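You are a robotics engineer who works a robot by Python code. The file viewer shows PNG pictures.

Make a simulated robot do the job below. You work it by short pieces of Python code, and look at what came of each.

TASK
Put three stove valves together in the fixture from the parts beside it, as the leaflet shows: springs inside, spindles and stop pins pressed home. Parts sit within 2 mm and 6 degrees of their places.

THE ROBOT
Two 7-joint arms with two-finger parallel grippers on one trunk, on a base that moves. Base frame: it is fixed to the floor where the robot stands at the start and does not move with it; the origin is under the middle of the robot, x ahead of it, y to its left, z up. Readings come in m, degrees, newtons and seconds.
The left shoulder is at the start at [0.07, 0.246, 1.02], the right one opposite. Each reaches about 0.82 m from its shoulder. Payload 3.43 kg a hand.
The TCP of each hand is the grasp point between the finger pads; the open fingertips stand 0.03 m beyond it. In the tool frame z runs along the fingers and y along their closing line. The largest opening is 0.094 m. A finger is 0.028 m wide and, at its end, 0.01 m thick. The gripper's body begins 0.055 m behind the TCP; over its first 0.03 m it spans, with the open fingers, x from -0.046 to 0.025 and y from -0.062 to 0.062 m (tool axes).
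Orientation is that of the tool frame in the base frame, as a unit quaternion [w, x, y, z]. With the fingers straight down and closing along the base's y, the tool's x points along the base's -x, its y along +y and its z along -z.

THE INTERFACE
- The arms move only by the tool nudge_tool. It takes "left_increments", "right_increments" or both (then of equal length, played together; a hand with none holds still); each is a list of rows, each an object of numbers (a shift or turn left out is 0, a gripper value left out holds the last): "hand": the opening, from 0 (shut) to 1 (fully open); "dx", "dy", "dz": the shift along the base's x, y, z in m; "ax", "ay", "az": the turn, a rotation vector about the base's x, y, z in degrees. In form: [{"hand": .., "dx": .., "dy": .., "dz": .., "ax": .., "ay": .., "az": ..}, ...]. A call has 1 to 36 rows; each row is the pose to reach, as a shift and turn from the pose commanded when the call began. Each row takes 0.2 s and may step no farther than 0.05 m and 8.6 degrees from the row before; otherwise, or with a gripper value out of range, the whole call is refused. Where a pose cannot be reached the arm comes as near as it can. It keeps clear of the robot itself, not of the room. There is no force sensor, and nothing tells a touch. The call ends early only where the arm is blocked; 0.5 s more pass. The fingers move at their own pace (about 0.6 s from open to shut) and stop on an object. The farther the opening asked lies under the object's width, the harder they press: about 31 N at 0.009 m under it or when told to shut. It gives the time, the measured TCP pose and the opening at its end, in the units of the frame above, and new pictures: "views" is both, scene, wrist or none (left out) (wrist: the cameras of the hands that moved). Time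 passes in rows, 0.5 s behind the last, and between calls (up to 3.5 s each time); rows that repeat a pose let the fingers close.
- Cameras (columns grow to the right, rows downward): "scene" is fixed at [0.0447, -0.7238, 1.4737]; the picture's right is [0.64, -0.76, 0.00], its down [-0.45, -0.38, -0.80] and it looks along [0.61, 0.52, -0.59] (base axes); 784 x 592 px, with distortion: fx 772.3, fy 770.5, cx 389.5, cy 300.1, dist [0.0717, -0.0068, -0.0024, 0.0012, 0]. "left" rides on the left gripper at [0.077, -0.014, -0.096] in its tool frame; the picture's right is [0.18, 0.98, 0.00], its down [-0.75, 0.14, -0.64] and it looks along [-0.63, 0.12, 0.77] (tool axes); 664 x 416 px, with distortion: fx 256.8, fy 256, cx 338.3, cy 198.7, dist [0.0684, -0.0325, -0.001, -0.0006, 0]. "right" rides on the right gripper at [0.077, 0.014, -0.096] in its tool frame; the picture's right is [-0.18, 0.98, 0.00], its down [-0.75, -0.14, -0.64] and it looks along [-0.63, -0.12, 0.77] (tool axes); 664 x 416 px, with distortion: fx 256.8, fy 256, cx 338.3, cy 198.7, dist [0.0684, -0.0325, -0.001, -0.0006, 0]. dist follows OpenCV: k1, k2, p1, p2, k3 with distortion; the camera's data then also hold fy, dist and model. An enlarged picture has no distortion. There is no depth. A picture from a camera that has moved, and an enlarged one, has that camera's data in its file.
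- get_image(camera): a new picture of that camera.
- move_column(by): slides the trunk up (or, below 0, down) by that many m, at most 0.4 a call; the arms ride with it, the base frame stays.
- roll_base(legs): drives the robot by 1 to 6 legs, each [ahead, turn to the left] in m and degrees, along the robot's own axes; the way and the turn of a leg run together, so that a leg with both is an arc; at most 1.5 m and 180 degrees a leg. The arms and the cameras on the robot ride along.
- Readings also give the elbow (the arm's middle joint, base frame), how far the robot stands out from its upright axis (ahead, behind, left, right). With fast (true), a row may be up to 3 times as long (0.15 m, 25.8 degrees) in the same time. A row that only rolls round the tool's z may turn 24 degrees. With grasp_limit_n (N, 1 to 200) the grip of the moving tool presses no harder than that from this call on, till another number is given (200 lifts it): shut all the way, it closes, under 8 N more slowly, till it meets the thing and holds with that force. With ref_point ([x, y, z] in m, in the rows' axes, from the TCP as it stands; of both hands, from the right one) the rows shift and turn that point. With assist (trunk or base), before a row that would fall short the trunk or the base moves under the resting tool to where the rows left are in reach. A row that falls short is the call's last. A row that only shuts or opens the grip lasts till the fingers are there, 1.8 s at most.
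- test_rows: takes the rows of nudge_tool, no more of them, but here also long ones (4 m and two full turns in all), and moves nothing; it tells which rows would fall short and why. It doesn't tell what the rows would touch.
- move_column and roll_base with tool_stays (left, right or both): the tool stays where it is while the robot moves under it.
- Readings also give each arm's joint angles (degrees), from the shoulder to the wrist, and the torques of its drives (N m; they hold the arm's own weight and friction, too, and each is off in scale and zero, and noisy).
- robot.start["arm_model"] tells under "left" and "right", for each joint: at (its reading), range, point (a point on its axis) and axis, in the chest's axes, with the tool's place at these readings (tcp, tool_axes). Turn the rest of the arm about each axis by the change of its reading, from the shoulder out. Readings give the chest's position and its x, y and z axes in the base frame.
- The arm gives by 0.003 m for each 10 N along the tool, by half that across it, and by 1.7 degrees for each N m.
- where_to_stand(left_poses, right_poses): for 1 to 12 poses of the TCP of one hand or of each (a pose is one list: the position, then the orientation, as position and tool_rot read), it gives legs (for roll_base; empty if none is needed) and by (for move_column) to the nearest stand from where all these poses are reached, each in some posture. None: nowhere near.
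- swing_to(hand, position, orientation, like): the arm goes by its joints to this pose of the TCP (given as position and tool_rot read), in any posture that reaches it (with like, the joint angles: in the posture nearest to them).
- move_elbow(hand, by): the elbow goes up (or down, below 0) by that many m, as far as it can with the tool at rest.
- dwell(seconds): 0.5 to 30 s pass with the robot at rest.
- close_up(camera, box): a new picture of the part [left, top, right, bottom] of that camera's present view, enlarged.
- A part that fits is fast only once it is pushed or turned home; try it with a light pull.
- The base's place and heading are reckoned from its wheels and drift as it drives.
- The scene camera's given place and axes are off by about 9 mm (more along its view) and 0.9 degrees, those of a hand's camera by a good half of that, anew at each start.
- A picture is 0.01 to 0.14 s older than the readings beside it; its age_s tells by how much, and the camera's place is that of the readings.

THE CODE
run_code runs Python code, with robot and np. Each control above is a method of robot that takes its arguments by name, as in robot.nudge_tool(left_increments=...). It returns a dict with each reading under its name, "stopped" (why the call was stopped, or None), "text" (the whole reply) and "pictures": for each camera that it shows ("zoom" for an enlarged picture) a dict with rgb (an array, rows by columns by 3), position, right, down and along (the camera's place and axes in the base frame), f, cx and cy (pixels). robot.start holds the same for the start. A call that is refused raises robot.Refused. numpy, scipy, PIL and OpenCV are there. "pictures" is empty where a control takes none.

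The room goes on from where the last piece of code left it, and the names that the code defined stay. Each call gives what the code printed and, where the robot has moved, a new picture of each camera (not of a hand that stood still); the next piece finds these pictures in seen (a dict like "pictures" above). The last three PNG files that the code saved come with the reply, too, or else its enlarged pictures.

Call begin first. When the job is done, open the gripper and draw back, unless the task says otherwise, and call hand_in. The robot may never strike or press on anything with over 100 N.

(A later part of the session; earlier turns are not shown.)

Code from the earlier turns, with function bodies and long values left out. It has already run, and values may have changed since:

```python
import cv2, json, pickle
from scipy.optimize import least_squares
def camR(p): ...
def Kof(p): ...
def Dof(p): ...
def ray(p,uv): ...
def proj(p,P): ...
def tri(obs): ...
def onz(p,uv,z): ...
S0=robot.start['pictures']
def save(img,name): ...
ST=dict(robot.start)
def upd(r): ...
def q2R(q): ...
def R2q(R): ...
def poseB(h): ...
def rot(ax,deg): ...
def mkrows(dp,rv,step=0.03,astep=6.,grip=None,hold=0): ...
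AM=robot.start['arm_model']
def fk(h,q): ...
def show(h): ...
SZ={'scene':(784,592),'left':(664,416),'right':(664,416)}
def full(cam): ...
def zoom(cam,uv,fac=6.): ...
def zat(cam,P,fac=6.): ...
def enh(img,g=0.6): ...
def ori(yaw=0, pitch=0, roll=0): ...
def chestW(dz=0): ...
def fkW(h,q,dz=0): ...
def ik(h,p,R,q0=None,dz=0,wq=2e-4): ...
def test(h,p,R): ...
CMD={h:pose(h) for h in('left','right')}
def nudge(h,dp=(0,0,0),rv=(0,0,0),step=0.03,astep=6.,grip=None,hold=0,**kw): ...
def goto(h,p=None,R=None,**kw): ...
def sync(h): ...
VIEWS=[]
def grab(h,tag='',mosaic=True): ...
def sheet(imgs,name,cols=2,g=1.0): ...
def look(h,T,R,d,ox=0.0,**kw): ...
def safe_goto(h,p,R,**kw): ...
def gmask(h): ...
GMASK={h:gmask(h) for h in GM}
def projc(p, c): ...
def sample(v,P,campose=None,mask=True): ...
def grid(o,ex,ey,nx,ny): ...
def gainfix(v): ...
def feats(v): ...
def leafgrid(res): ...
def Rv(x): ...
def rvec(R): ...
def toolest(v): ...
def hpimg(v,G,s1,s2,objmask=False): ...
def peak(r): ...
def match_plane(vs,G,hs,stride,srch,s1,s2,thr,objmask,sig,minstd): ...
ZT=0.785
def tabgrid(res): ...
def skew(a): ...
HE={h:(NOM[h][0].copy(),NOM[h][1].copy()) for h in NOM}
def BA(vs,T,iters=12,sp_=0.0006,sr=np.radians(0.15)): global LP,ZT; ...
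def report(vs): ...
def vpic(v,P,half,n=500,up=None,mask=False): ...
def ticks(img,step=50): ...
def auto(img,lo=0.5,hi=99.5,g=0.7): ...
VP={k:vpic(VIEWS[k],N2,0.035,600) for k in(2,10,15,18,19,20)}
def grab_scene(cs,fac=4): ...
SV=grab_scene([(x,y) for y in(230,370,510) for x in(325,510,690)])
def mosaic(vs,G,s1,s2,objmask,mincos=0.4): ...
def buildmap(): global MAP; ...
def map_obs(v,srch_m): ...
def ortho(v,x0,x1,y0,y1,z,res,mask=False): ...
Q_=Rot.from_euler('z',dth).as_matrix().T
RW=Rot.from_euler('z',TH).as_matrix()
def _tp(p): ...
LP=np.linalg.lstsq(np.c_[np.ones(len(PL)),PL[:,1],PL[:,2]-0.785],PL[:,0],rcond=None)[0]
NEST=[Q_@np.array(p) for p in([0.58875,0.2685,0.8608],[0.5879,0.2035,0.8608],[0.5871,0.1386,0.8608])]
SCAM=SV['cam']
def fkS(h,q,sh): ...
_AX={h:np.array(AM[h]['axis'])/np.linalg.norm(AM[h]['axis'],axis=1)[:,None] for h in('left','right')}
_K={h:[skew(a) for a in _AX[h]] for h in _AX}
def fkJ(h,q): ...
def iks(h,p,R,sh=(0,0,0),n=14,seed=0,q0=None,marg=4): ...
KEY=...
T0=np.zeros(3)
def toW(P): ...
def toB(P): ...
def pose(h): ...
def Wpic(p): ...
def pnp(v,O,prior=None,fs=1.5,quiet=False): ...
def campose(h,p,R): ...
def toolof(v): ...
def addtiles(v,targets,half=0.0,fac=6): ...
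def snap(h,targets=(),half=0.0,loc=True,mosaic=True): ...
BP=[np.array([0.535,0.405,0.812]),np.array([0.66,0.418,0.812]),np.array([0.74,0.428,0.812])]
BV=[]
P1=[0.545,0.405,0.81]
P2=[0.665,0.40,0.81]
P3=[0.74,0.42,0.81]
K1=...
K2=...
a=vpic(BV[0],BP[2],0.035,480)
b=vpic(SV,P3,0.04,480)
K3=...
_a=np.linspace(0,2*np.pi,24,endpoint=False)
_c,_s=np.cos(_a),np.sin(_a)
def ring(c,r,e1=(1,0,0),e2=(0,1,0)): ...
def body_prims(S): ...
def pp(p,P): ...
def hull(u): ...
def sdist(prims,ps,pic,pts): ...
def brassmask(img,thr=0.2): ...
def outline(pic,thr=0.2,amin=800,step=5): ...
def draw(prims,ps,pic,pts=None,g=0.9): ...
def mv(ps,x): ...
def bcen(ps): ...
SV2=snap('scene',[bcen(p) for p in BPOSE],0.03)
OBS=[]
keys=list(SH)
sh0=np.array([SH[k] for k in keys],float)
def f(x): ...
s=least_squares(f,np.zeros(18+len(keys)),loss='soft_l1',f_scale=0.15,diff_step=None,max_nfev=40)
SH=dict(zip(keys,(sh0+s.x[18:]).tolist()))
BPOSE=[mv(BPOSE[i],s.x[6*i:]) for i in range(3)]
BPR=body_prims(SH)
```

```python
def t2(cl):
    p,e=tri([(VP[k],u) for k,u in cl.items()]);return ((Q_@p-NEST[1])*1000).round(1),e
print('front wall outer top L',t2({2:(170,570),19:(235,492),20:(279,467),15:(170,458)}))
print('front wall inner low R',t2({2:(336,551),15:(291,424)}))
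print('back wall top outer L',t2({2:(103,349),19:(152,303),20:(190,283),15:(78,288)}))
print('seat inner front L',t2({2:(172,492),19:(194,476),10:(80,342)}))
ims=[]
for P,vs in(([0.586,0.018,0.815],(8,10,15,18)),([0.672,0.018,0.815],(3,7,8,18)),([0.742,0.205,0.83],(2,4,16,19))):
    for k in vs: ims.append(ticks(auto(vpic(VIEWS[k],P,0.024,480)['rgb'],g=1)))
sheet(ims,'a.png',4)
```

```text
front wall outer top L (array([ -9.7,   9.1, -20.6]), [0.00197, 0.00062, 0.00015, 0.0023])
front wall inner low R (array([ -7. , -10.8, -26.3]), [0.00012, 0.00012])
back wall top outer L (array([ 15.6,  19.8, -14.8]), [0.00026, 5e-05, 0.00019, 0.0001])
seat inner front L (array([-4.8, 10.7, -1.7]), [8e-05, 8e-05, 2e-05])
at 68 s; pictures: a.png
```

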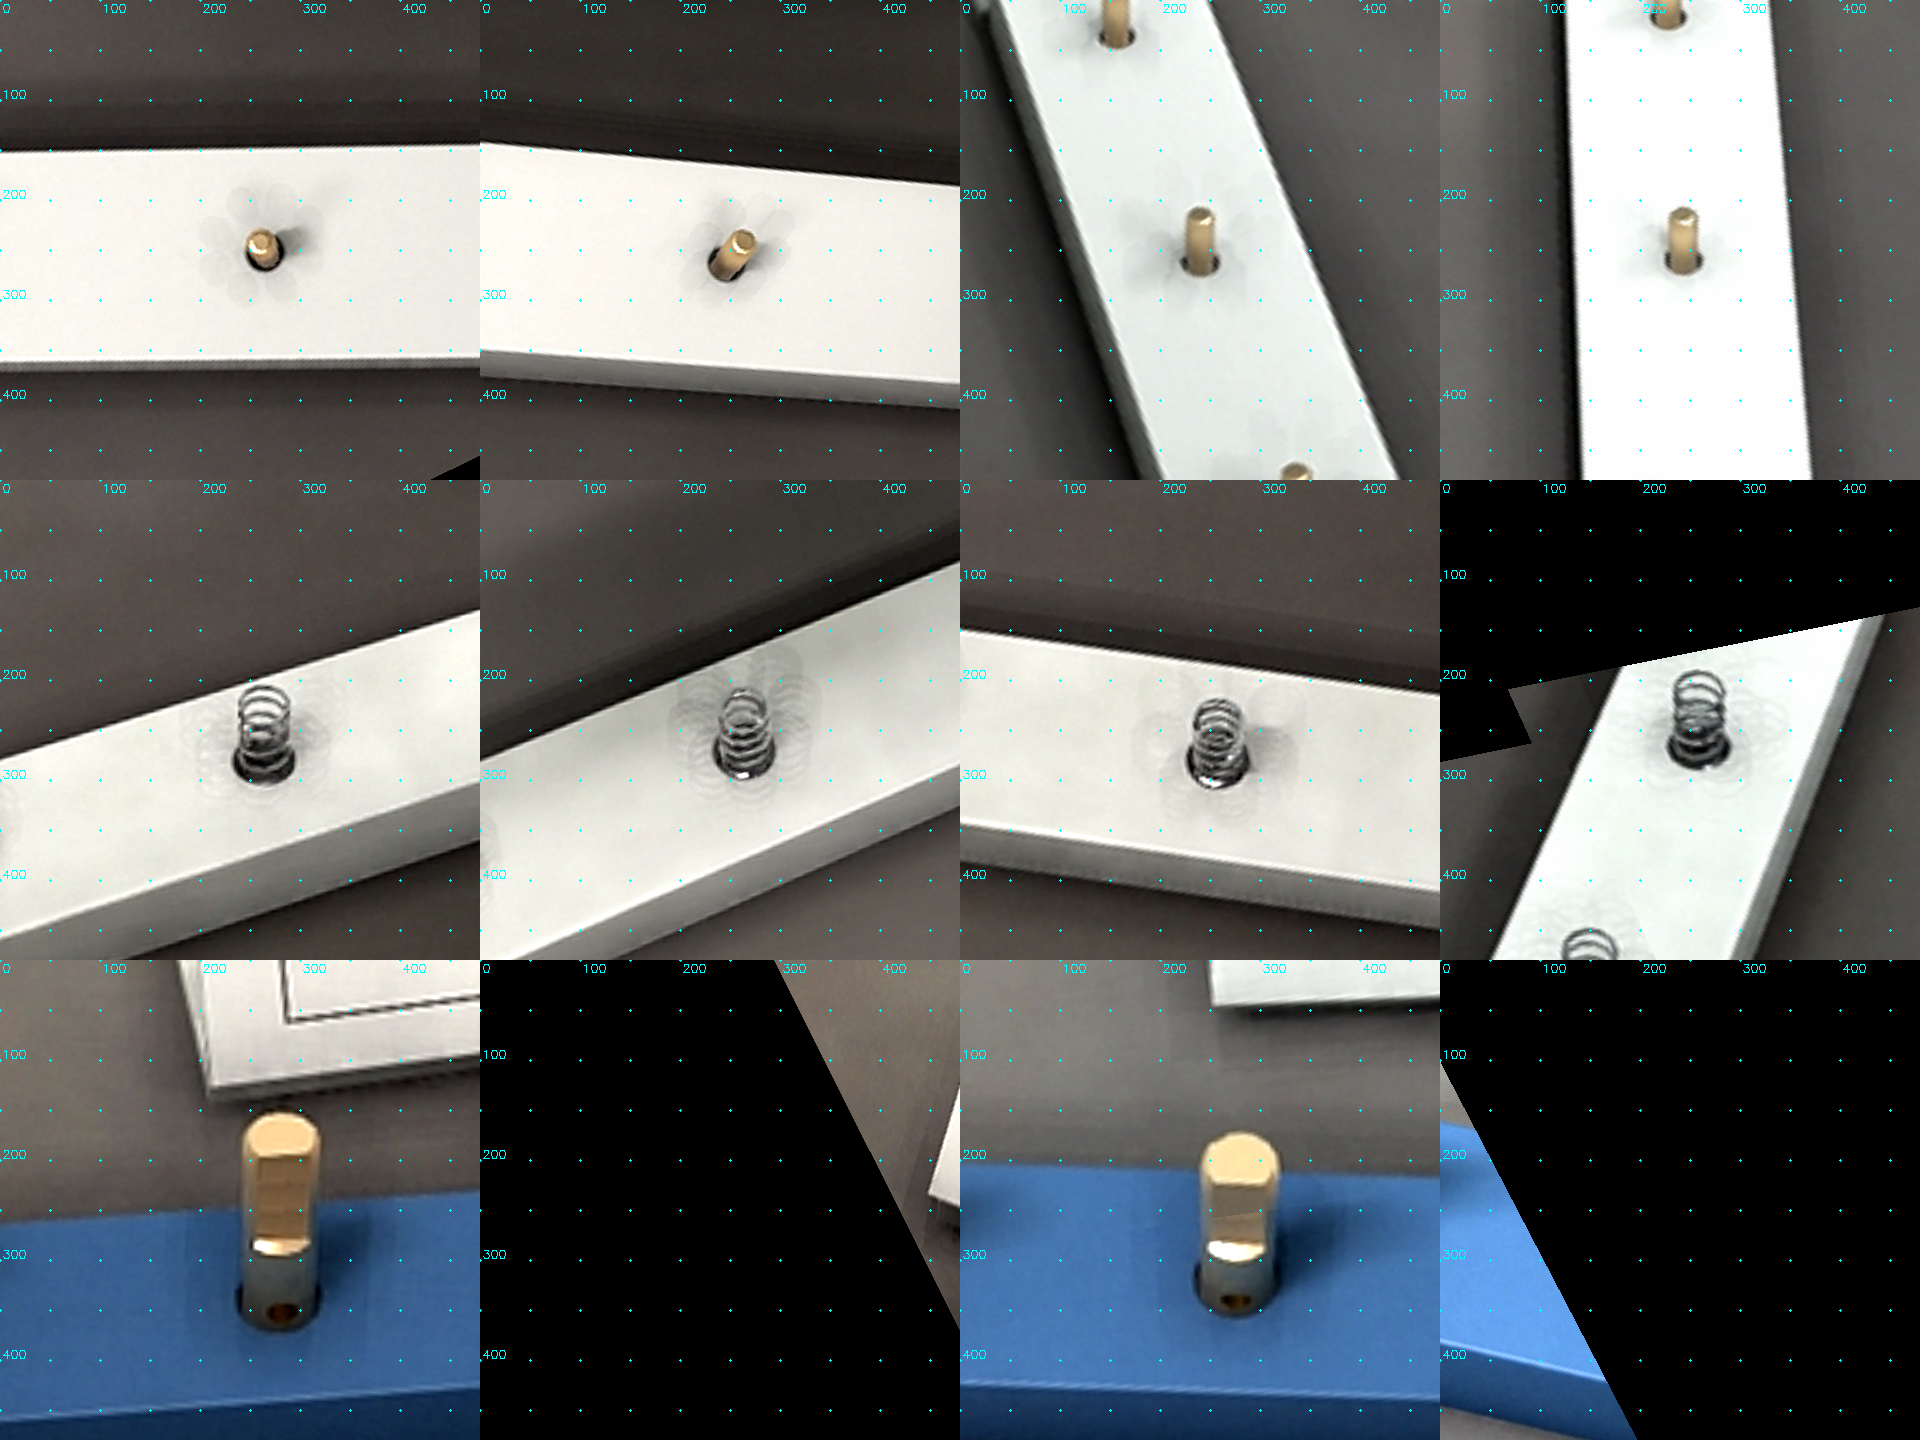

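```python
def comp(A,B): return A[0]+A[1]@B[0],A[1]@B[1]
def inv(A): return -A[1].T@A[0],A[1].T
def Ggrasp(s,beta=14.4,past=0.0055,edge=0.0065):
    # left tool in the body frame; s=+1 if the upper ear is +y
    b=np.radians(beta);up=np.array([np.sin(b),s*np.cos(b),0]);z=-up;x=np.array([0,0,-1.]);y=np.cross(z,x)
    tip=z*past+np.array([0,0,0.014-edge]);return tip-0.03*z,np.array([x,y,z]).T
TP=65
def Tgrasp(front=-0.0103,pitch=TP,rr=0.003):
    R=ori(0,pitch,180);cc=np.array([front-rr,0,-0.0167])   # centre of the fingertip's rounded upper corner
    return cc-R@np.array([0.014-rr,0,0.03-rr]),R
SG=[-1,1,-1]
def handover(s,P=(0.60,0.37,0.96),yaw=62,down=20):
    # body pose at which the right tool points along heading yaw, 'down' degrees under level, upper ear up
    z=rot('z',yaw)@rot('y',down)@np.array([1.,0,0]);up=rot('z',yaw)@rot('y',down)@np.array([0,0,1.]);y=-s*up;Rt=np.array([np.cross(y,z),y,z]).T
    return np.array(P),Rt@Tgrasp()[1].T
SEAT=[(n+[0,0,0.0012],np.eye(3)) for n in NEST]
KEY=[('left',*comp(BPOSE[i],Ggrasp(SG[i]))) for i in range(3)]+[('left',*comp(handover(s),Ggrasp(s))) for s in(-1,1)]+[('right',*comp(handover(s),Tgrasp())) for s in(-1,1)]+[('right',*comp(SEAT[i],Tgrasp())) for i in(0,2)]
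for k in KEY: print(k[0],k[1],k[2][:,0].round(2),k[2][:,2].round(2))
for sh in[(-0.07,0.0,0.05),(-0.08,0.05,0.08),(-0.10,0.04,0.05),(-0.07,0.04,0.13)]:
    print(sh)
    for h,p,R in KEY:
        s=[x for x in iks(h,p,R,sh,n=20) if x[2][2]>0.93]
        a=[x for x in s if x[1][5]<0];b=[x for x in s if x[1][5]>0]
        print('  ',h,*[(round(x[0][0]),x[0][1].round(0).astype(int).tolist(),x[0][2].round(2).tolist()) if x else None for x in(a,b)])
```

```text
left [0.5765 0.4101 0.8386] [-0.89  0.45 -0.12] [ 0.01 -0.26 -0.97]
left [0.6497 0.399  0.8402] [ 0.78  0.56 -0.28] [-0.18 -0.23 -0.96]
left [0.7174 0.4107 0.8387] [ 0.97  0.23 -0.12] [-0.17  0.2  -0.97]
left [0.5966 0.3835 0.9815] [ 0.99 -0.07 -0.14] [-0.16 -0.53 -0.83]
left [0.6131 0.3747 0.9815] [-0.61  0.78 -0.14] [-0.35 -0.43 -0.83]
right [0.6139 0.3285 0.9709] [-0.88  0.47  0.  ] [ 0.44  0.83 -0.34]
right [0.5578 0.3584 0.9709] [ 0.88 -0.47 -0.  ] [ 0.44  0.83 -0.34]
right [0.5429 0.276  0.8467] [0.42 0.   0.91] [ 0.91  0.   -0.42]
right [0.5429 0.1461 0.8467] [0.42 0.   0.91] [ 0.91  0.   -0.42]
(-0.07, 0.0, 0.05)
   left (37, [99, 61, 72, 107, -55, -81, 39], [0.33, 0.68, 1.08]) (13, [48, 54, 133, 107, 43, 113, 159], [0.31, 0.66, 0.96])
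   left (65, [93, 42, 78, 76, -38, -98, -81], [0.4, 0.61, 1.07]) (65, [92, 42, 79, 76, 81, 99, 38], [0.4, 0.61, 1.07])
   left (42, [90, 19, 80, 46, -48, -119, -99], [0.44, 0.5, 1.06]) (42, [90, 19, 79, 46, 51, 119, 0], [0.44, 0.5, 1.06])
   left (52, [97, 56, 92, 92, -22, -103, -111], [0.35, 0.66, 1.09]) (52, [103, 56, 84, 92, 98, 100, 4], [0.34, 0.66, 1.11])
   left (53, [114, 41, 65, 77, -1, -111, 12], [0.38, 0.61, 1.15]) (28, [83, 42, 113, 77, 64, 136, 119], [0.39, 0.61, 1.05])
   right (40, [69, 22, 107, 101, -118, -39, 122], [0.41, -0.14, 0.98]) (43, [88, 24, 86, 101, 41, 25, -53], [0.42, -0.15, 1.06])
   right (33, [73, 20, 100, 109, -131, -43, -38], [0.42, -0.13, 0.99]) (35, [76, 20, 98, 109, 26, 42, 123], [0.42, -0.13, 1.0])
   right (27, [75, 4, 77, 107, -128, -124, -32], [0.43, -0.05, 0.99]) (27, [74, 4, 77, 107, -35, 124, 60], [0.43, -0.05, 0.98])
   right (16, [78, 31, 73, 128, -138, -116, -37], [0.4, -0.18, 1.0]) (16, [76, 31, 74, 128, -36, 116, 64], [0.4, -0.18, 1.0])
(-0.08, 0.05, 0.08)
   left (41, [121, 39, 39, 103, -43, -53, 26], [0.37, 0.65, 1.2]) (11, [46, 44, 132, 103, 35, 113, 161], [0.33, 0.67, 0.96])
   left (57, [85, 34, 86, 71, -45, -98, -78], [0.4, 0.62, 1.07]) (57, [87, 34, 81, 71, 79, 96, 42], [0.41, 0.62, 1.08])
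   left (28, [81, 6, 98, 30, -64, -123, -100], [0.44, 0.49, 1.05]) (28, [86, 6, 77, 30, 55, 116, -1], [0.44, 0.49, 1.07])
   left (53, [94, 49, 92, 91, -28, -96, -112], [0.36, 0.69, 1.11]) (53, [102, 49, 81, 91, 102, 91, 9], [0.36, 0.69, 1.14])
   left (58, [108, 35, 69, 74, -7, -105, 13], [0.39, 0.63, 1.16]) (37, [82, 35, 110, 74, 69, 127, 126], [0.4, 0.63, 1.07])
   right (40, [65, 30, 107, 104, -113, -34, 112], [0.38, -0.13, 1.0]) (40, [115, 22, 53, 104, -43, 14, 57], [0.4, -0.09, 1.2])
   right (31, [72, 30, 98, 113, -132, -35, -42], [0.39, -0.12, 1.02]) (31, [119, 17, 52, 113, -27, 25, -139], [0.4, -0.07, 1.22])
   right (32, [83, 10, 66, 112, -129, -116, -26], [0.43, -0.03, 1.05]) (32, [72, 14, 74, 112, -36, 118, 66], [0.41, -0.05, 1.0])
   right (15, [83, 38, 63, 129, -147, -105, -36], [0.38, -0.16, 1.05]) (15, [93, 33, 53, 129, -28, 105, 87], [0.39, -0.14, 1.1])
(-0.1, 0.04, 0.05)
   left (45, [99, 51, 71, 99, -53, -79, 40], [0.34, 0.68, 1.09]) (14, [52, 44, 132, 99, 36, 117, 158], [0.32, 0.66, 0.94])
   left (55, [87, 32, 87, 65, -41, -104, -79], [0.39, 0.6, 1.05]) (55, [90, 32, 81, 65, 80, 101, 37], [0.39, 0.6, 1.06])
   left None None
   left (58, [101, 47, 86, 84, -21, -99, -114], [0.35, 0.67, 1.11]) (60, [104, 46, 82, 84, 101, 98, 5], [0.35, 0.67, 1.12])
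   left (53, [113, 30, 62, 66, 3, -110, 10], [0.38, 0.6, 1.16]) (31, [87, 32, 108, 66, 67, 133, 119], [0.39, 0.61, 1.06])
   right (39, [69, 27, 108, 99, -107, -36, 109], [0.37, -0.12, 0.98]) (45, [110, 24, 63, 99, 4, 6, 10], [0.38, -0.11, 1.15])
   right (36, [75, 27, 100, 108, -124, -37, -47], [0.38, -0.12, 1.0]) (36, [87, 27, 88, 108, 35, 29, 130], [0.39, -0.12, 1.05])
   right (33, [87, 10, 69, 110, -126, -113, -31], [0.41, -0.04, 1.04]) (34, [76, 13, 78, 110, -31, 116, 64], [0.4, -0.05, 0.99])
   right (16, [86, 37, 66, 128, -142, -103, -40], [0.36, -0.17, 1.04]) (16, [87, 37, 66, 128, -26, 103, 76], [0.36, -0.17, 1.04])
(-0.07, 0.04, 0.13)
   left (41, [118, 36, 33, 103, -45, -44, 21], [0.39, 0.63, 1.24]) (9, [40, 46, 131, 103, 36, 105, 163], [0.32, 0.67, 0.99])
   left (58, [80, 35, 84, 71, -49, -92, -83], [0.41, 0.62, 1.1]) (58, [84, 35, 79, 71, 81, 89, 43], [0.41, 0.62, 1.11])
   left (32, [77, 9, 94, 34, -66, -115, -103], [0.44, 0.49, 1.08]) (31, [82, 8, 78, 34, 55, 109, 4], [0.44, 0.49, 1.1])
   left (50, [95, 52, 83, 94, -31, -87, -120], [0.36, 0.69, 1.16]) (50, [100, 51, 75, 94, 104, 83, 9], [0.36, 0.69, 1.18])
   left (62, [103, 39, 69, 78, -13, -99, 8], [0.4, 0.64, 1.19]) (37, [75, 39, 110, 78, 69, 121, 127], [0.4, 0.64, 1.1])
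   right (40, [58, 28, 107, 103, -121, -31, 111], [0.38, -0.13, 1.01]) (41, [94, 27, 67, 103, -7, 14, 4], [0.42, -0.12, 1.16])
   right (21, [65, 28, 96, 111, -143, -33, -39], [0.39, -0.13, 1.04]) (33, [114, 12, 48, 111, -35, 32, -136], [0.42, -0.05, 1.25])
   right (29, [78, 6, 62, 106, -134, -115, -23], [0.43, -0.02, 1.07]) (34, [67, 11, 71, 106, -40, 116, 70], [0.41, -0.04, 1.03])
   right (21, [107, 5, 32, 123, -131, -101, 2], [0.43, -0.03, 1.21]) (21, [43, 41, 92, 123, -51, 98, 61], [0.31, -0.18, 0.97])
at 68 s; pictures: none, as the robot has not moved
```

```python
upd(robot.move_column(by=0.08));r=upd(robot.roll_base(legs=[[-0.07,0]]))
sync('left');sync('right');print(chestW());show('left');show('right')
def swing(h,p,R,like=None):
    kw={} if like is None else dict(like=[float(x) for x in like])
    r=upd(robot.swing_to(hand=h,position=[float(x) for x in toB(p)],orientation=R2q(RW@R),**kw))
    CMD[h]=(np.array(p,float),R.copy()) if not r['stopped'] else pose(h)
    e=pose(h)[0]-CMD[h][0]
    if np.linalg.norm(e)>0.004: print('swing off by',e)
    return r
s=iks('right',[0.60,0.05,1.0],ori(0,25,0),n=20);print([(round(x[0]),x[1].round(0).tolist(),x[2].round(2).tolist()) for x in s[:6]])
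goto('right',[0.45,-0.15,1.06])
swing('right',[0.60,0.05,1.0],ori(0,25,0),like=[120,35,55,105,-65,-65,85]);show('right')
goto('left',[0.62,0.33,1.0],ori(-20,50,180));show('left')
def regsnap(h):
    v=snap(h,loc=False);
    for cy in(69,200):
        for cx in(111,332,553): v['tiles'].append(zoom(h,(cx,cy),3))
    gainfix(v);pnp(v,map_obs(v,0.009),fs=10);pnp(v,map_obs(v,0.002));p,R=toolof(v)
    print(h,(p-v['tool'][0])*1000,np.degrees(rvec(R@v['tool'][1].T)));return v
RG=[regsnap('right'),regsnap('left')]
```

```text
(array([0.0849, 0.1971, 1.0965]), array([[ 0.9999,  0.0162, -0.0006],
       [-0.0162,  0.9999,  0.    ],
       [ 0.0006,  0.    ,  1.    ]]))
left p [0.4811 0.4008 0.9809] x [1.    0.001 0.003] y [ 0.001 -1.    -0.003] z [ 0.003  0.003 -1.   ] w 0.0941 q [102.3, 64.2, 90.5, 127.3, -39.1, -118.3, -75.4]
right p [ 0.3123 -0.1934  1.0803] x [-1.    -0.012  0.003] y [-0.011  1.     0.008] z [-0.003  0.008 -1.   ] w 0.0941 q [93.9, 114.3, 126.6, 139.2, 10.4, -157.6, 98.9]
[(30, [110.0, 46.0, 81.0, 114.0, -70.0, -95.0, 97.0], [0.36, -0.24, 1.17]), (30, [132.0, 40.0, 57.0, 114.0, -65.0, -76.0, 90.0], [0.33, -0.22, 1.24]), (30, [97.0, 47.0, 95.0, 114.0, -71.0, -105.0, 100.0], [0.37, -0.24, 1.13]), (30, [122.0, 44.0, 68.0, 114.0, -68.0, -86.0, 94.0], [0.35, -0.24, 1.21]), (30, [86.0, 45.0, 106.0, 114.0, -72.0, -115.0, 103.0], [0.37, -0.24, 1.09]), (30, [135.0, 39.0, 54.0, 114.0, -64.0, -73.0, 89.0], [0.33, -0.22, 1.25])]
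right p [0.5994 0.0504 1.    ] x [-0.906  0.004 -0.423] y [ 0.005  1.    -0.001] z [ 0.423 -0.003 -0.906] w 0.0941 q [137.2, 37.4, 51.2, 114.7, -63.5, -70.7, 88.3]
left p [0.6195 0.329  0.9999] x [ 0.604 -0.221  0.766] y [-0.34  -0.941 -0.004] z [ 0.721 -0.258 -0.643] w 0.0941 q [85.3, 60.2, 99.6, 127.8, -107.1, -75.5, -102.8]
  pnp right shift [ 0.03 -0.08  0.32] [-0.05  0.05 -0.01] [(65, 0.016), (235, 0.203)]
  pnp right shift [-0.01  0.01  0.01] [-0.  0.  0.] [(64, 0.011), (252, 0.209)]
right [-0.0428 -0.1495  0.2336] [-0.0499  0.0553 -0.0116]
  pnp left shift [-0.63 -0.89 -0.64] [ 0.04  0.02 -0.02] [(37, 0.034), (341, 0.266)]
  pnp left shift [ 0.06  0.03 -0.06] [-0.01  0.   -0.  ] [(39, 0.025), (357, 0.253)]
left [-0.6199 -0.8151 -0.71  ] [ 0.0287  0.0228 -0.0268]
at 79 s; pictures: scene, right, left, 300_zoom.png, 301_zoom.png, 302_zoom.png
```

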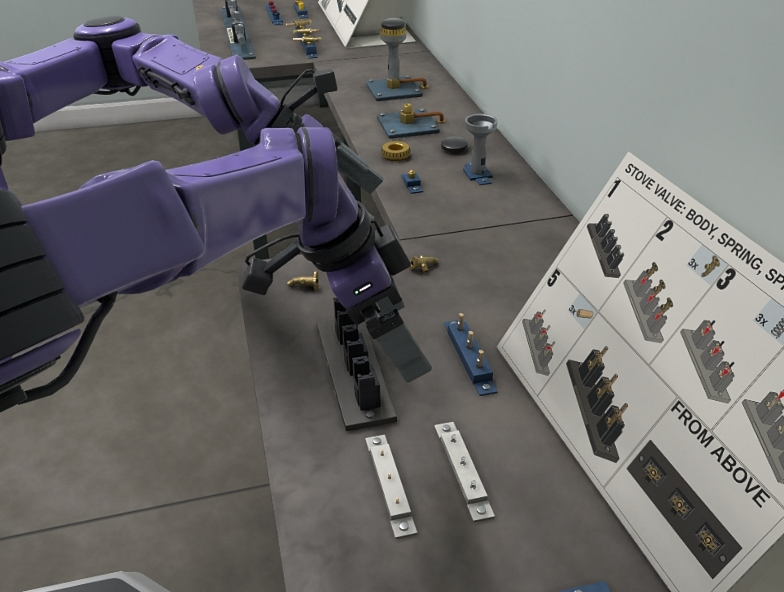

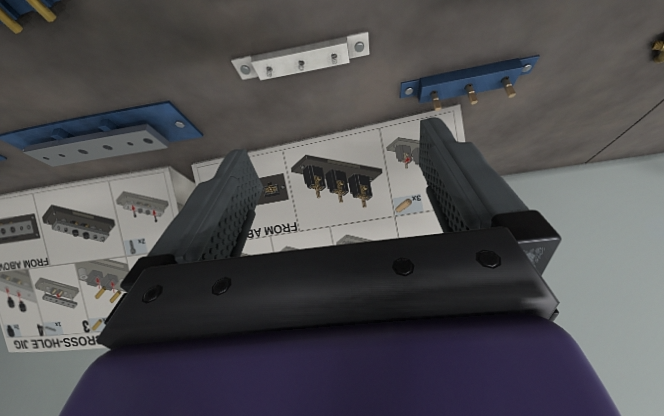

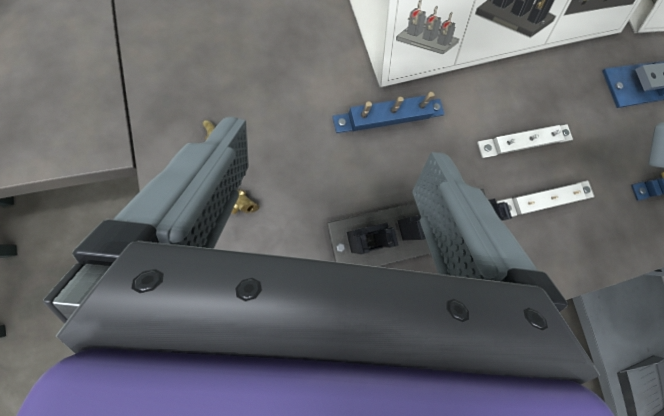

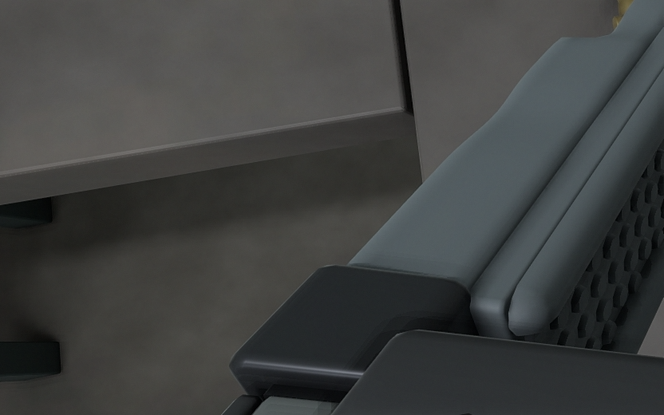

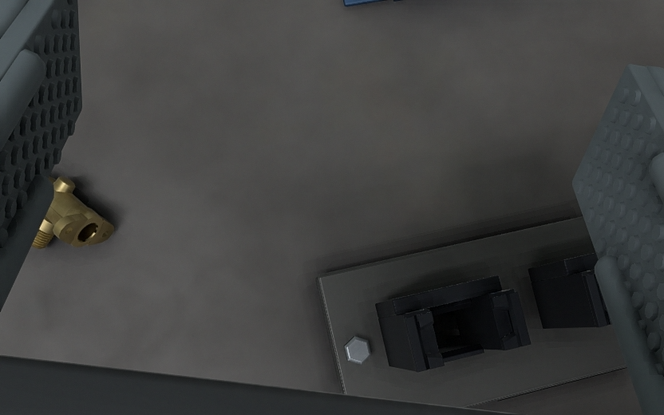

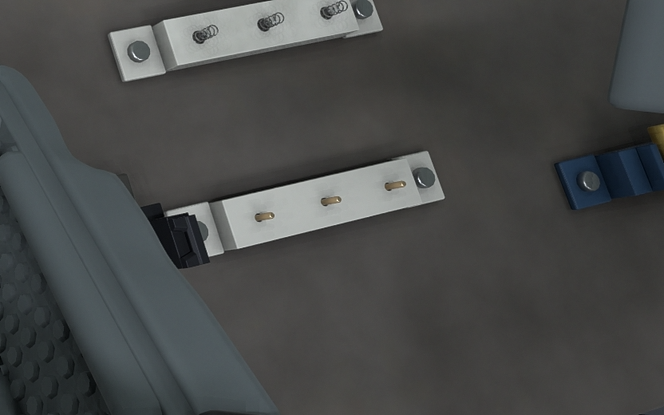

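```python
def toolview(h,targets,half):
    f=full(h);v=dict(h=h,full=f,tiles=[],cam=HE[h]);addtiles(v,targets,half);return v
ims=[];FV={}
for h in('right','left'):
    v=FV[h]=toolview(h,[(0,0.047,0.015),(0,-0.047,0.015)],0.025)
    for sy in(1,-1):
        G=grid([0.024,sy*0.047,0.036],[-0.0001,0,0],[0,0,-0.0001],480,440);im=auto(sample(v,G,mask=False)[0].astype(np.uint8),g=1).copy()
        cv2.rectangle(im,(100,60),(380,439),(255,0,0),1);ims.append(ticks(im))
sheet(ims,'a.png',4)
o=np.array([LP[0]+LP[1]*0.09+LP[2]*0.075,0.09,0.86]);v=RG[0];addtiles(v,[o,o+[-0.008,0.095,0.0],o+[0.01,-0.1,0.0]],0.06)
G=leafgrid(0.0001)[1000:2250,250:2200];save(auto(sample(v,G,mask=False)[0].astype(np.uint8),g=0.8),'b.png')
```

```text
at 79 s; pictures: a.png, b.png
```

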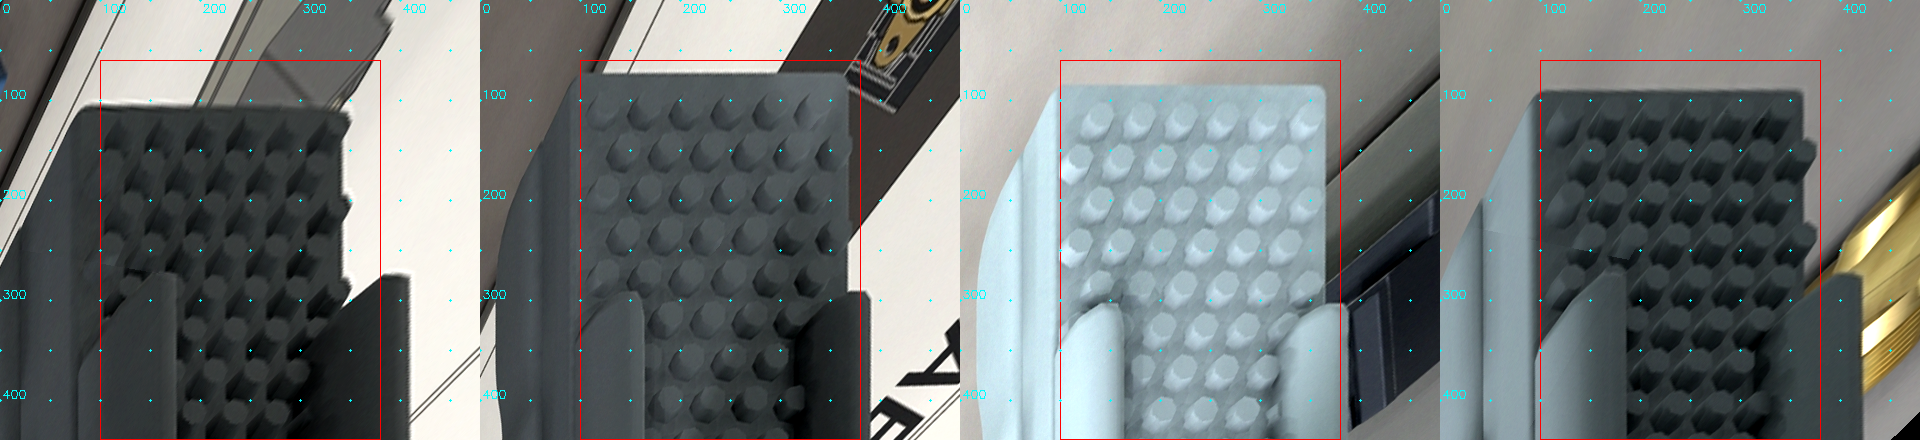

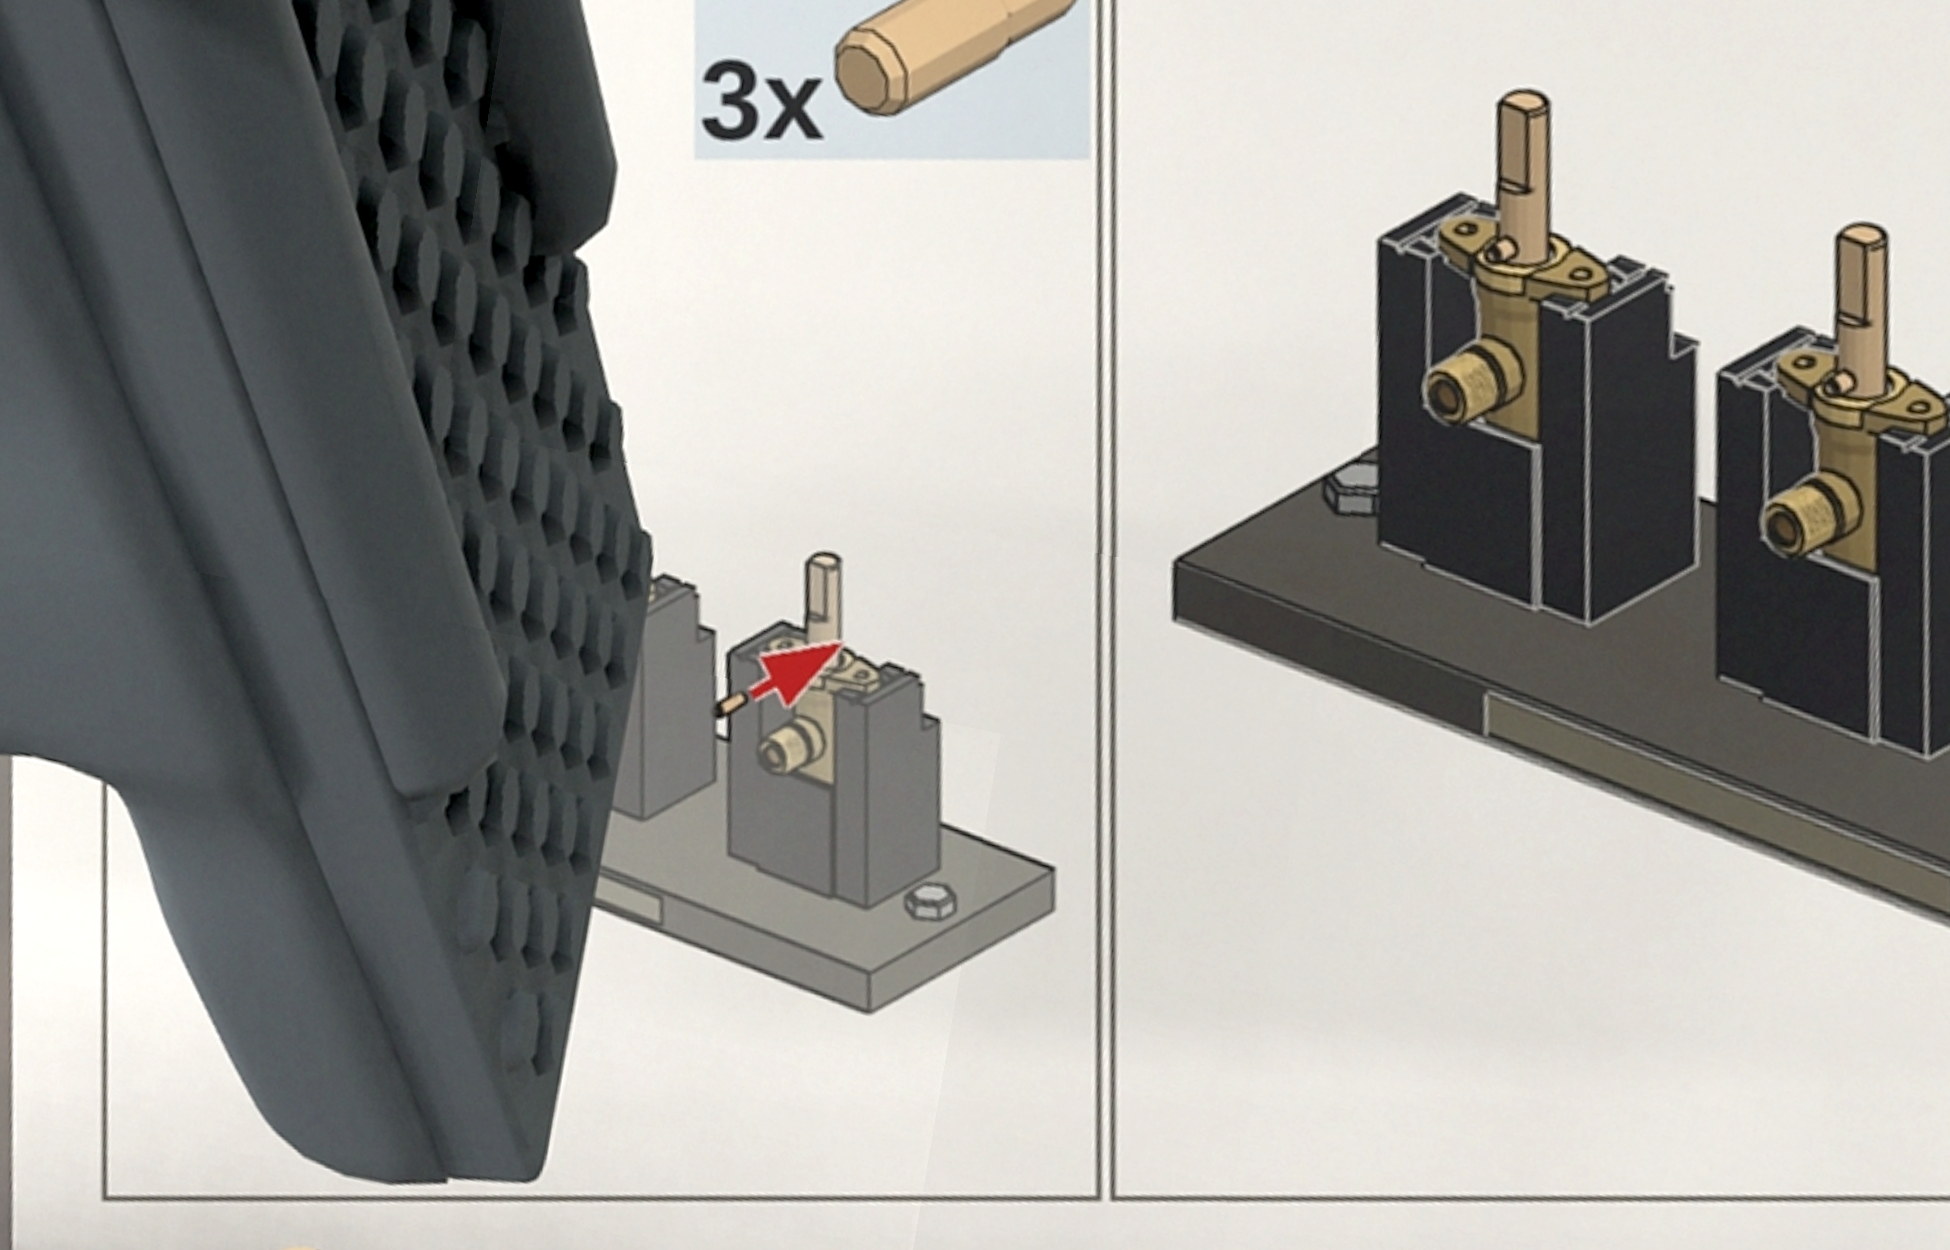

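```python
def grip(h,w,n=3,**kw):
    r=upd(robot.nudge_tool(**{h+'_increments':[dict(hand=float(np.clip(w/0.094,0,1)))]*n},**kw));return ST[h+'_width']
FW={h:[(0.0941,FV[h])] for h in FV}
for w in(0.05,0.0):
    for h in('right','left'):
        ww=grip(h,w);print(h,w,ww);FW[h].append((ww,toolview(h,[(0,w/2,0.018),(0,-w/2,0.018)] if w else [(0,0,0.018)],0.022)))
ims=[];FP={}
for h,sy in(('right',-1),('left',1)):
    for k,(w,v) in enumerate(FW[h]):
        p=FP[h,k]=vpic(v,[0.002,sy*w/2,0.026],0.018,600,up=np.array([1.,0,0]));ims.append(ticks(auto(p['rgb'],g=1)))
sheet(ims,'a.png',3)
```

```text
right 0.05 0.0497
left 0.05 0.0502
right 0.0 0.0001
left 0.0 0.0
at 83 s; pictures: scene, right, left, a.png
```

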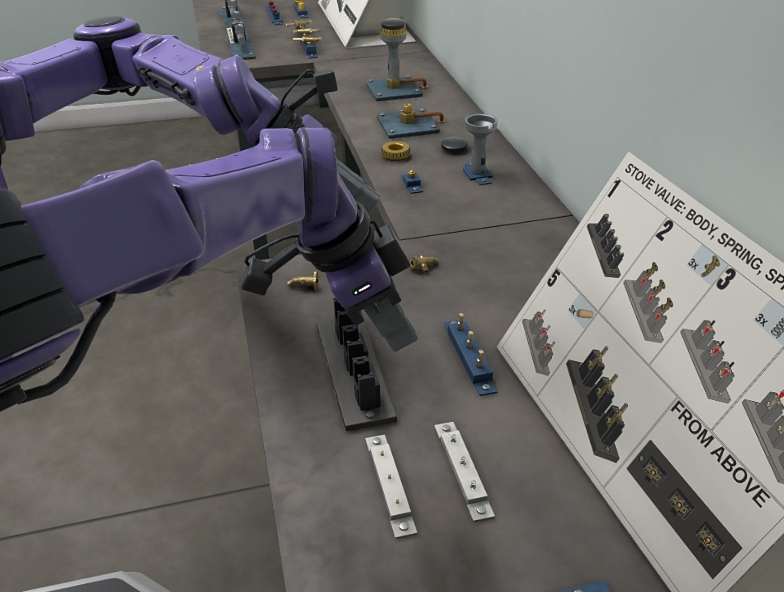

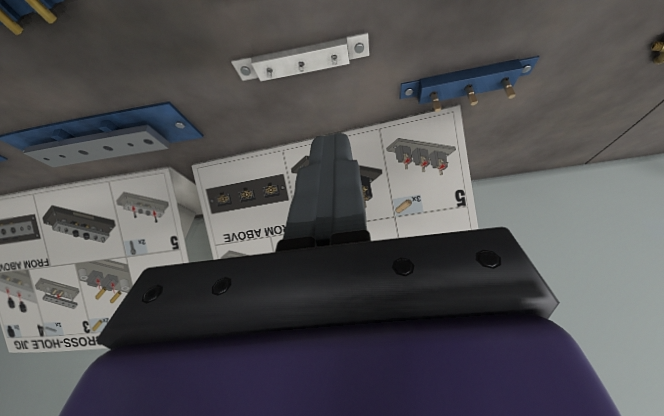

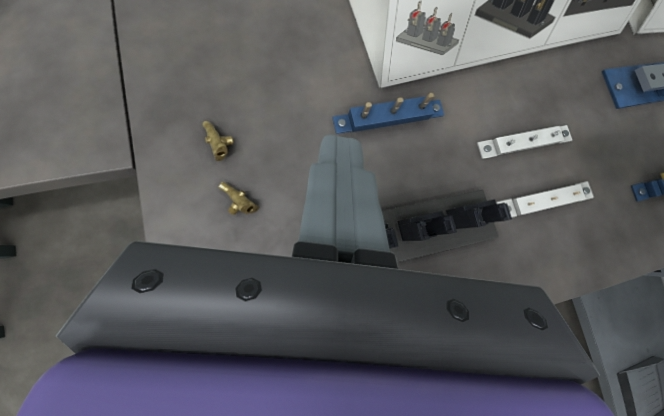

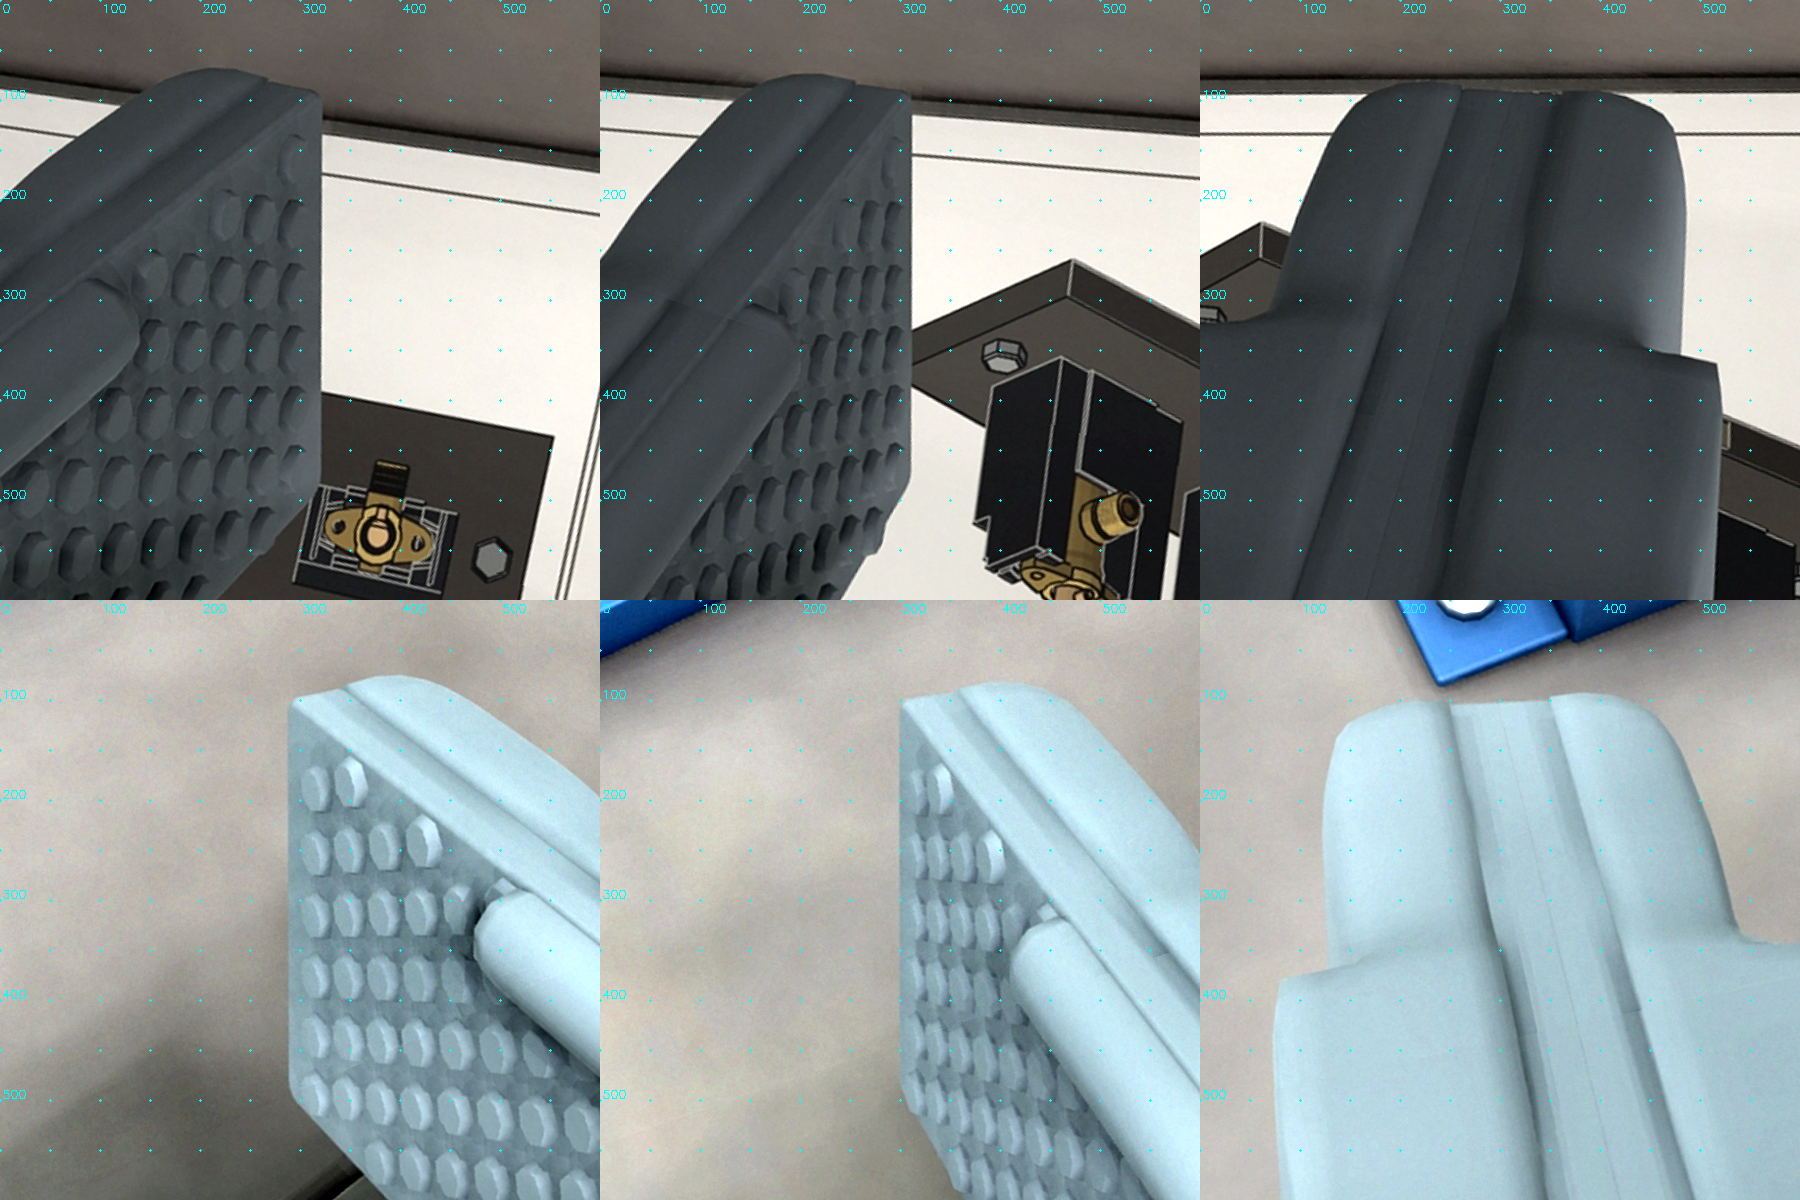

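```python
def ftri(h,sy,cl):
    obs=[]
    for k,u in enumerate(cl):
        p=dict(FP[h,k]);p['position']=p['position']-np.array([0,sy*FW[h][k][0]/2,0]);obs.append((p,u))
    P,e=tri(obs);return (P*1000).round(2),e
print('R notch',ftri('right',-1,[(267,79),(254,80),(261,88)]))
print('R near',ftri('right',-1,[(320,95),(310,95),(306,92)]))
print('R far',ftri('right',-1,[(320,480),(310,482)]))
print('L notch',ftri('left',1,[(345,84),(362,87),(349,96)]))
print('L near',ftri('left',1,[(290,101),(302,103),(303,102)]))
print('L far',ftri('left',1,[(290,490),(302,492)]))
# the scene camera on the shut right fingers
vr=snap('right');p,R=toolof(vr);tip=p+0.03*R[:,2];vs=snap('scene',[tip],0.02)
pic=vpic(vs,tip,0.03,600);im=auto(pic['rgb'],g=1).copy()
for y in(0,-0.01,0.01):
    u=pp(pic,[p+R@np.array(q) for q in[(0.014,y,0.01),(0.014,y,0.03),(-0.014,y,0.03),(-0.014,y,0.01)]]);cv2.polylines(im,[(u*16).astype(np.int32)],False,(255,0,0),1,cv2.LINE_AA,4)
save(im,'a.png')
```

```text
R notch (array([15.9 , -2.43, 26.1 ]), [0.00022, 0.00039, 0.00018])
R near (array([14.43, -0.05, 28.53]), [0.0001, 0.00017, 0.00014])
R far (array([-12.95,  -0.4 ,  29.45]), [0.00027, 0.00027])
L notch (array([15.71,  2.98, 25.42]), [0.00032, 0.00055, 0.00024])
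L near (array([14.1 ,  0.49, 27.97]), [0.00014, 0.00025, 0.00012])
L far (array([-14.29,   1.3 ,  29.85]), [0.00027, 0.00027])
  pnp right shift [-1.41 -0.17 -0.16] [-0.03 -0.04 -0.08] [(33, 0.019), (246, 0.228)]
at 83 s; pictures: a.png
```

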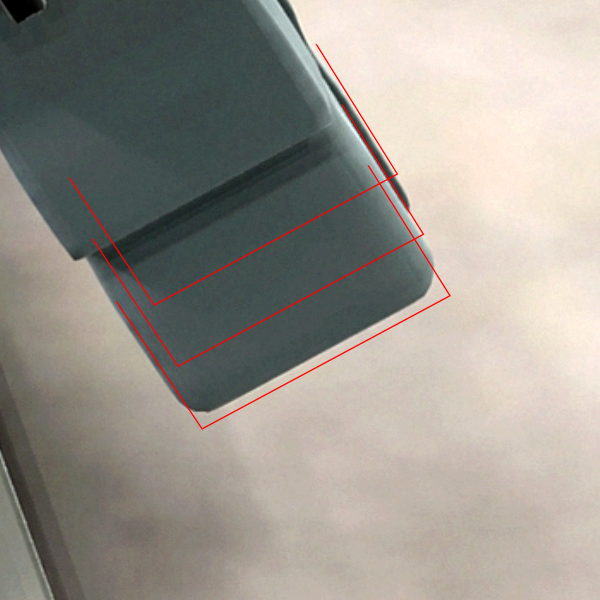

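```python
TIPZ=0.0293
def finger_prims(w,m=0.0):
    out=[]
    for s in(1,-1):
        for y1,z0,z1 in((0.010,0.0,TIPZ),(0.018,-0.05,0.012)):
            out.append(np.array([[x,s*y,z] for x in(-0.014-m,0.014+m) for y in(w/2-m,w/2+y1+m) for z in(z0,z1+m)]))
    return out
BODYPOLY={'right':[(95,345),(140,262),(508,222),(562,310),(620,416),(55,416)],'left':[(10,416),(55,345),(130,236),(545,281),(602,375),(630,416)]}
def setmask(h,w):
    m=np.ones((416,664),np.uint8);cv2.fillPoly(m,[np.array(BODYPOLY[h],np.int32)],0);f=S0[h]
    for P in finger_prims(w,0.002): cv2.fillPoly(m,[hull(projc(f,(P-HE[h][0])@HE[h][1])).astype(np.int32)],0)
    GMASK[h]=cv2.erode(m,np.ones((5,5),np.uint8))
_snap=snap;LOG=[]
def snap(h,targets=(),half=0.0,loc=True):
    if h!='scene': setmask(h,ST[h+'_width'])
    v=_snap(h,targets,half,loc)
    if h!='scene' and loc: LOG.append((h,toolof(v),v['tool'],v['cmd']))
    return v
def perr(a,b): return ((a[0]-b[0])*1000).round(2),np.degrees(rvec(a[1]@b[1].T)).round(2)
def fit_body(ps,vs,half=0.036,n=480,sig=(3,6),show=True,thr=0.2,extra=None):
    ob=[]
    for v in vs:
        pic=vpic(v,bcen(ps),half,n);ob.append((pic,outline(pic,thr,300,4)))
    mm=2000*half/n;x=np.zeros(6);c=bcen(ps)
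    def mk(x):
        R=Rv(np.radians(x[3:]));return c+R@(ps[0]-c)+x[:3]/1000,R@ps[1]
    for fs in(1.0,0.35,0.15):
        def f(x): return np.concatenate([(sdist(BPR,mk(x),pic,pts)+0.5)*mm for pic,pts in ob if len(pts)]+[x[:3]/sig[0]*0.3,x[3:]/sig[1]*0.3])
        s=least_squares(f,x,loss='cauchy',f_scale=fs,max_nfev=25);x=s.x
    print('  body fit',x.round(2),'med',round(np.median(abs(s.fun)),3),[len(o[1]) for o in ob])
    return mk(x),[draw(BPR,mk(x),pic,pts) for pic,pts in ob]
def back(T,d): return T[0]-d*T[1][:,2],T[1]
def servo(h,T,v,rot_=True,**kw):
    p,R=toolof(v);print('  servo err',*perr(T,(p,R)))
    return nudge(h,T[0]-p,np.degrees(rvec(T[1]@R.T)) if rot_ else (0,0,0),**kw)
def Ggrasp(s,beta=14.4,past=0.0055,edge=0.0068):
    b=np.radians(beta);up=np.array([np.sin(b),s*np.cos(b),0]);z=-up;x=np.array([0,0,-1.]);y=np.cross(z,x)
    tip=z*past+np.array([0,0,0.0138-edge]);return tip-TIPZ*z,np.array([x,y,z]).T
def Tgrasp(front=-0.0101,pitch=65,above=0.002):
    R=ori(0,pitch,180);return np.array([front,0,-0.0167+above])-R@np.array([0.0138,0,TIPZ]),R
goto('right',[0.52,-0.08,1.0],ori(0,25,0))
i=2;GT=comp(BPOSE[i],Ggrasp(SG[i]))
print('lowest finger point',min((P@GT[1].T+GT[0])[:,2].min() for P in finger_prims(0.024))-ZT)
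print(safe_goto('left',*back(GT,0.09),grip=0.026/0.094));print(safe_goto('left',*back(GT,0.035)));show('left')
v=snap('left',[bcen(BPOSE[i])],0.03);vs=snap('scene',[bcen(BPOSE[i])],0.03)
ps,ims=fit_body(BPOSE[i],[v,vs]);print(perr(ps,BPOSE[i]),perr(toolof(v),back(GT,0.035)));sheet(ims,'a.png')
```

```text
lowest finger point 0.003251739201805548
True
True
left p [0.7253 0.4015 0.871 ] x [ 0.966  0.228 -0.122] y [ 0.195 -0.953 -0.233] z [-0.169  0.201 -0.965] w 0.026 q [88.6, 16.0, 83.5, 42.1, -49.6, -121.9, -98.8]
  pnp left shift [-0.32  0.69 -0.38] [-0.03 -0.06  0.04] [(45, 0.287)]
  body fit [-0.04 -0.18  0.18 -0.46 -0.23 -0.19] med 0.13 [230, 206]
(array([-0.07, -0.09,  0.13]), array([-0.46, -0.23, -0.19])) (array([ 0.25, -1.52, -1.33]), array([ 0.05, -0.07,  0.22]))
at 89 s; pictures: scene, right, left, a.png
```

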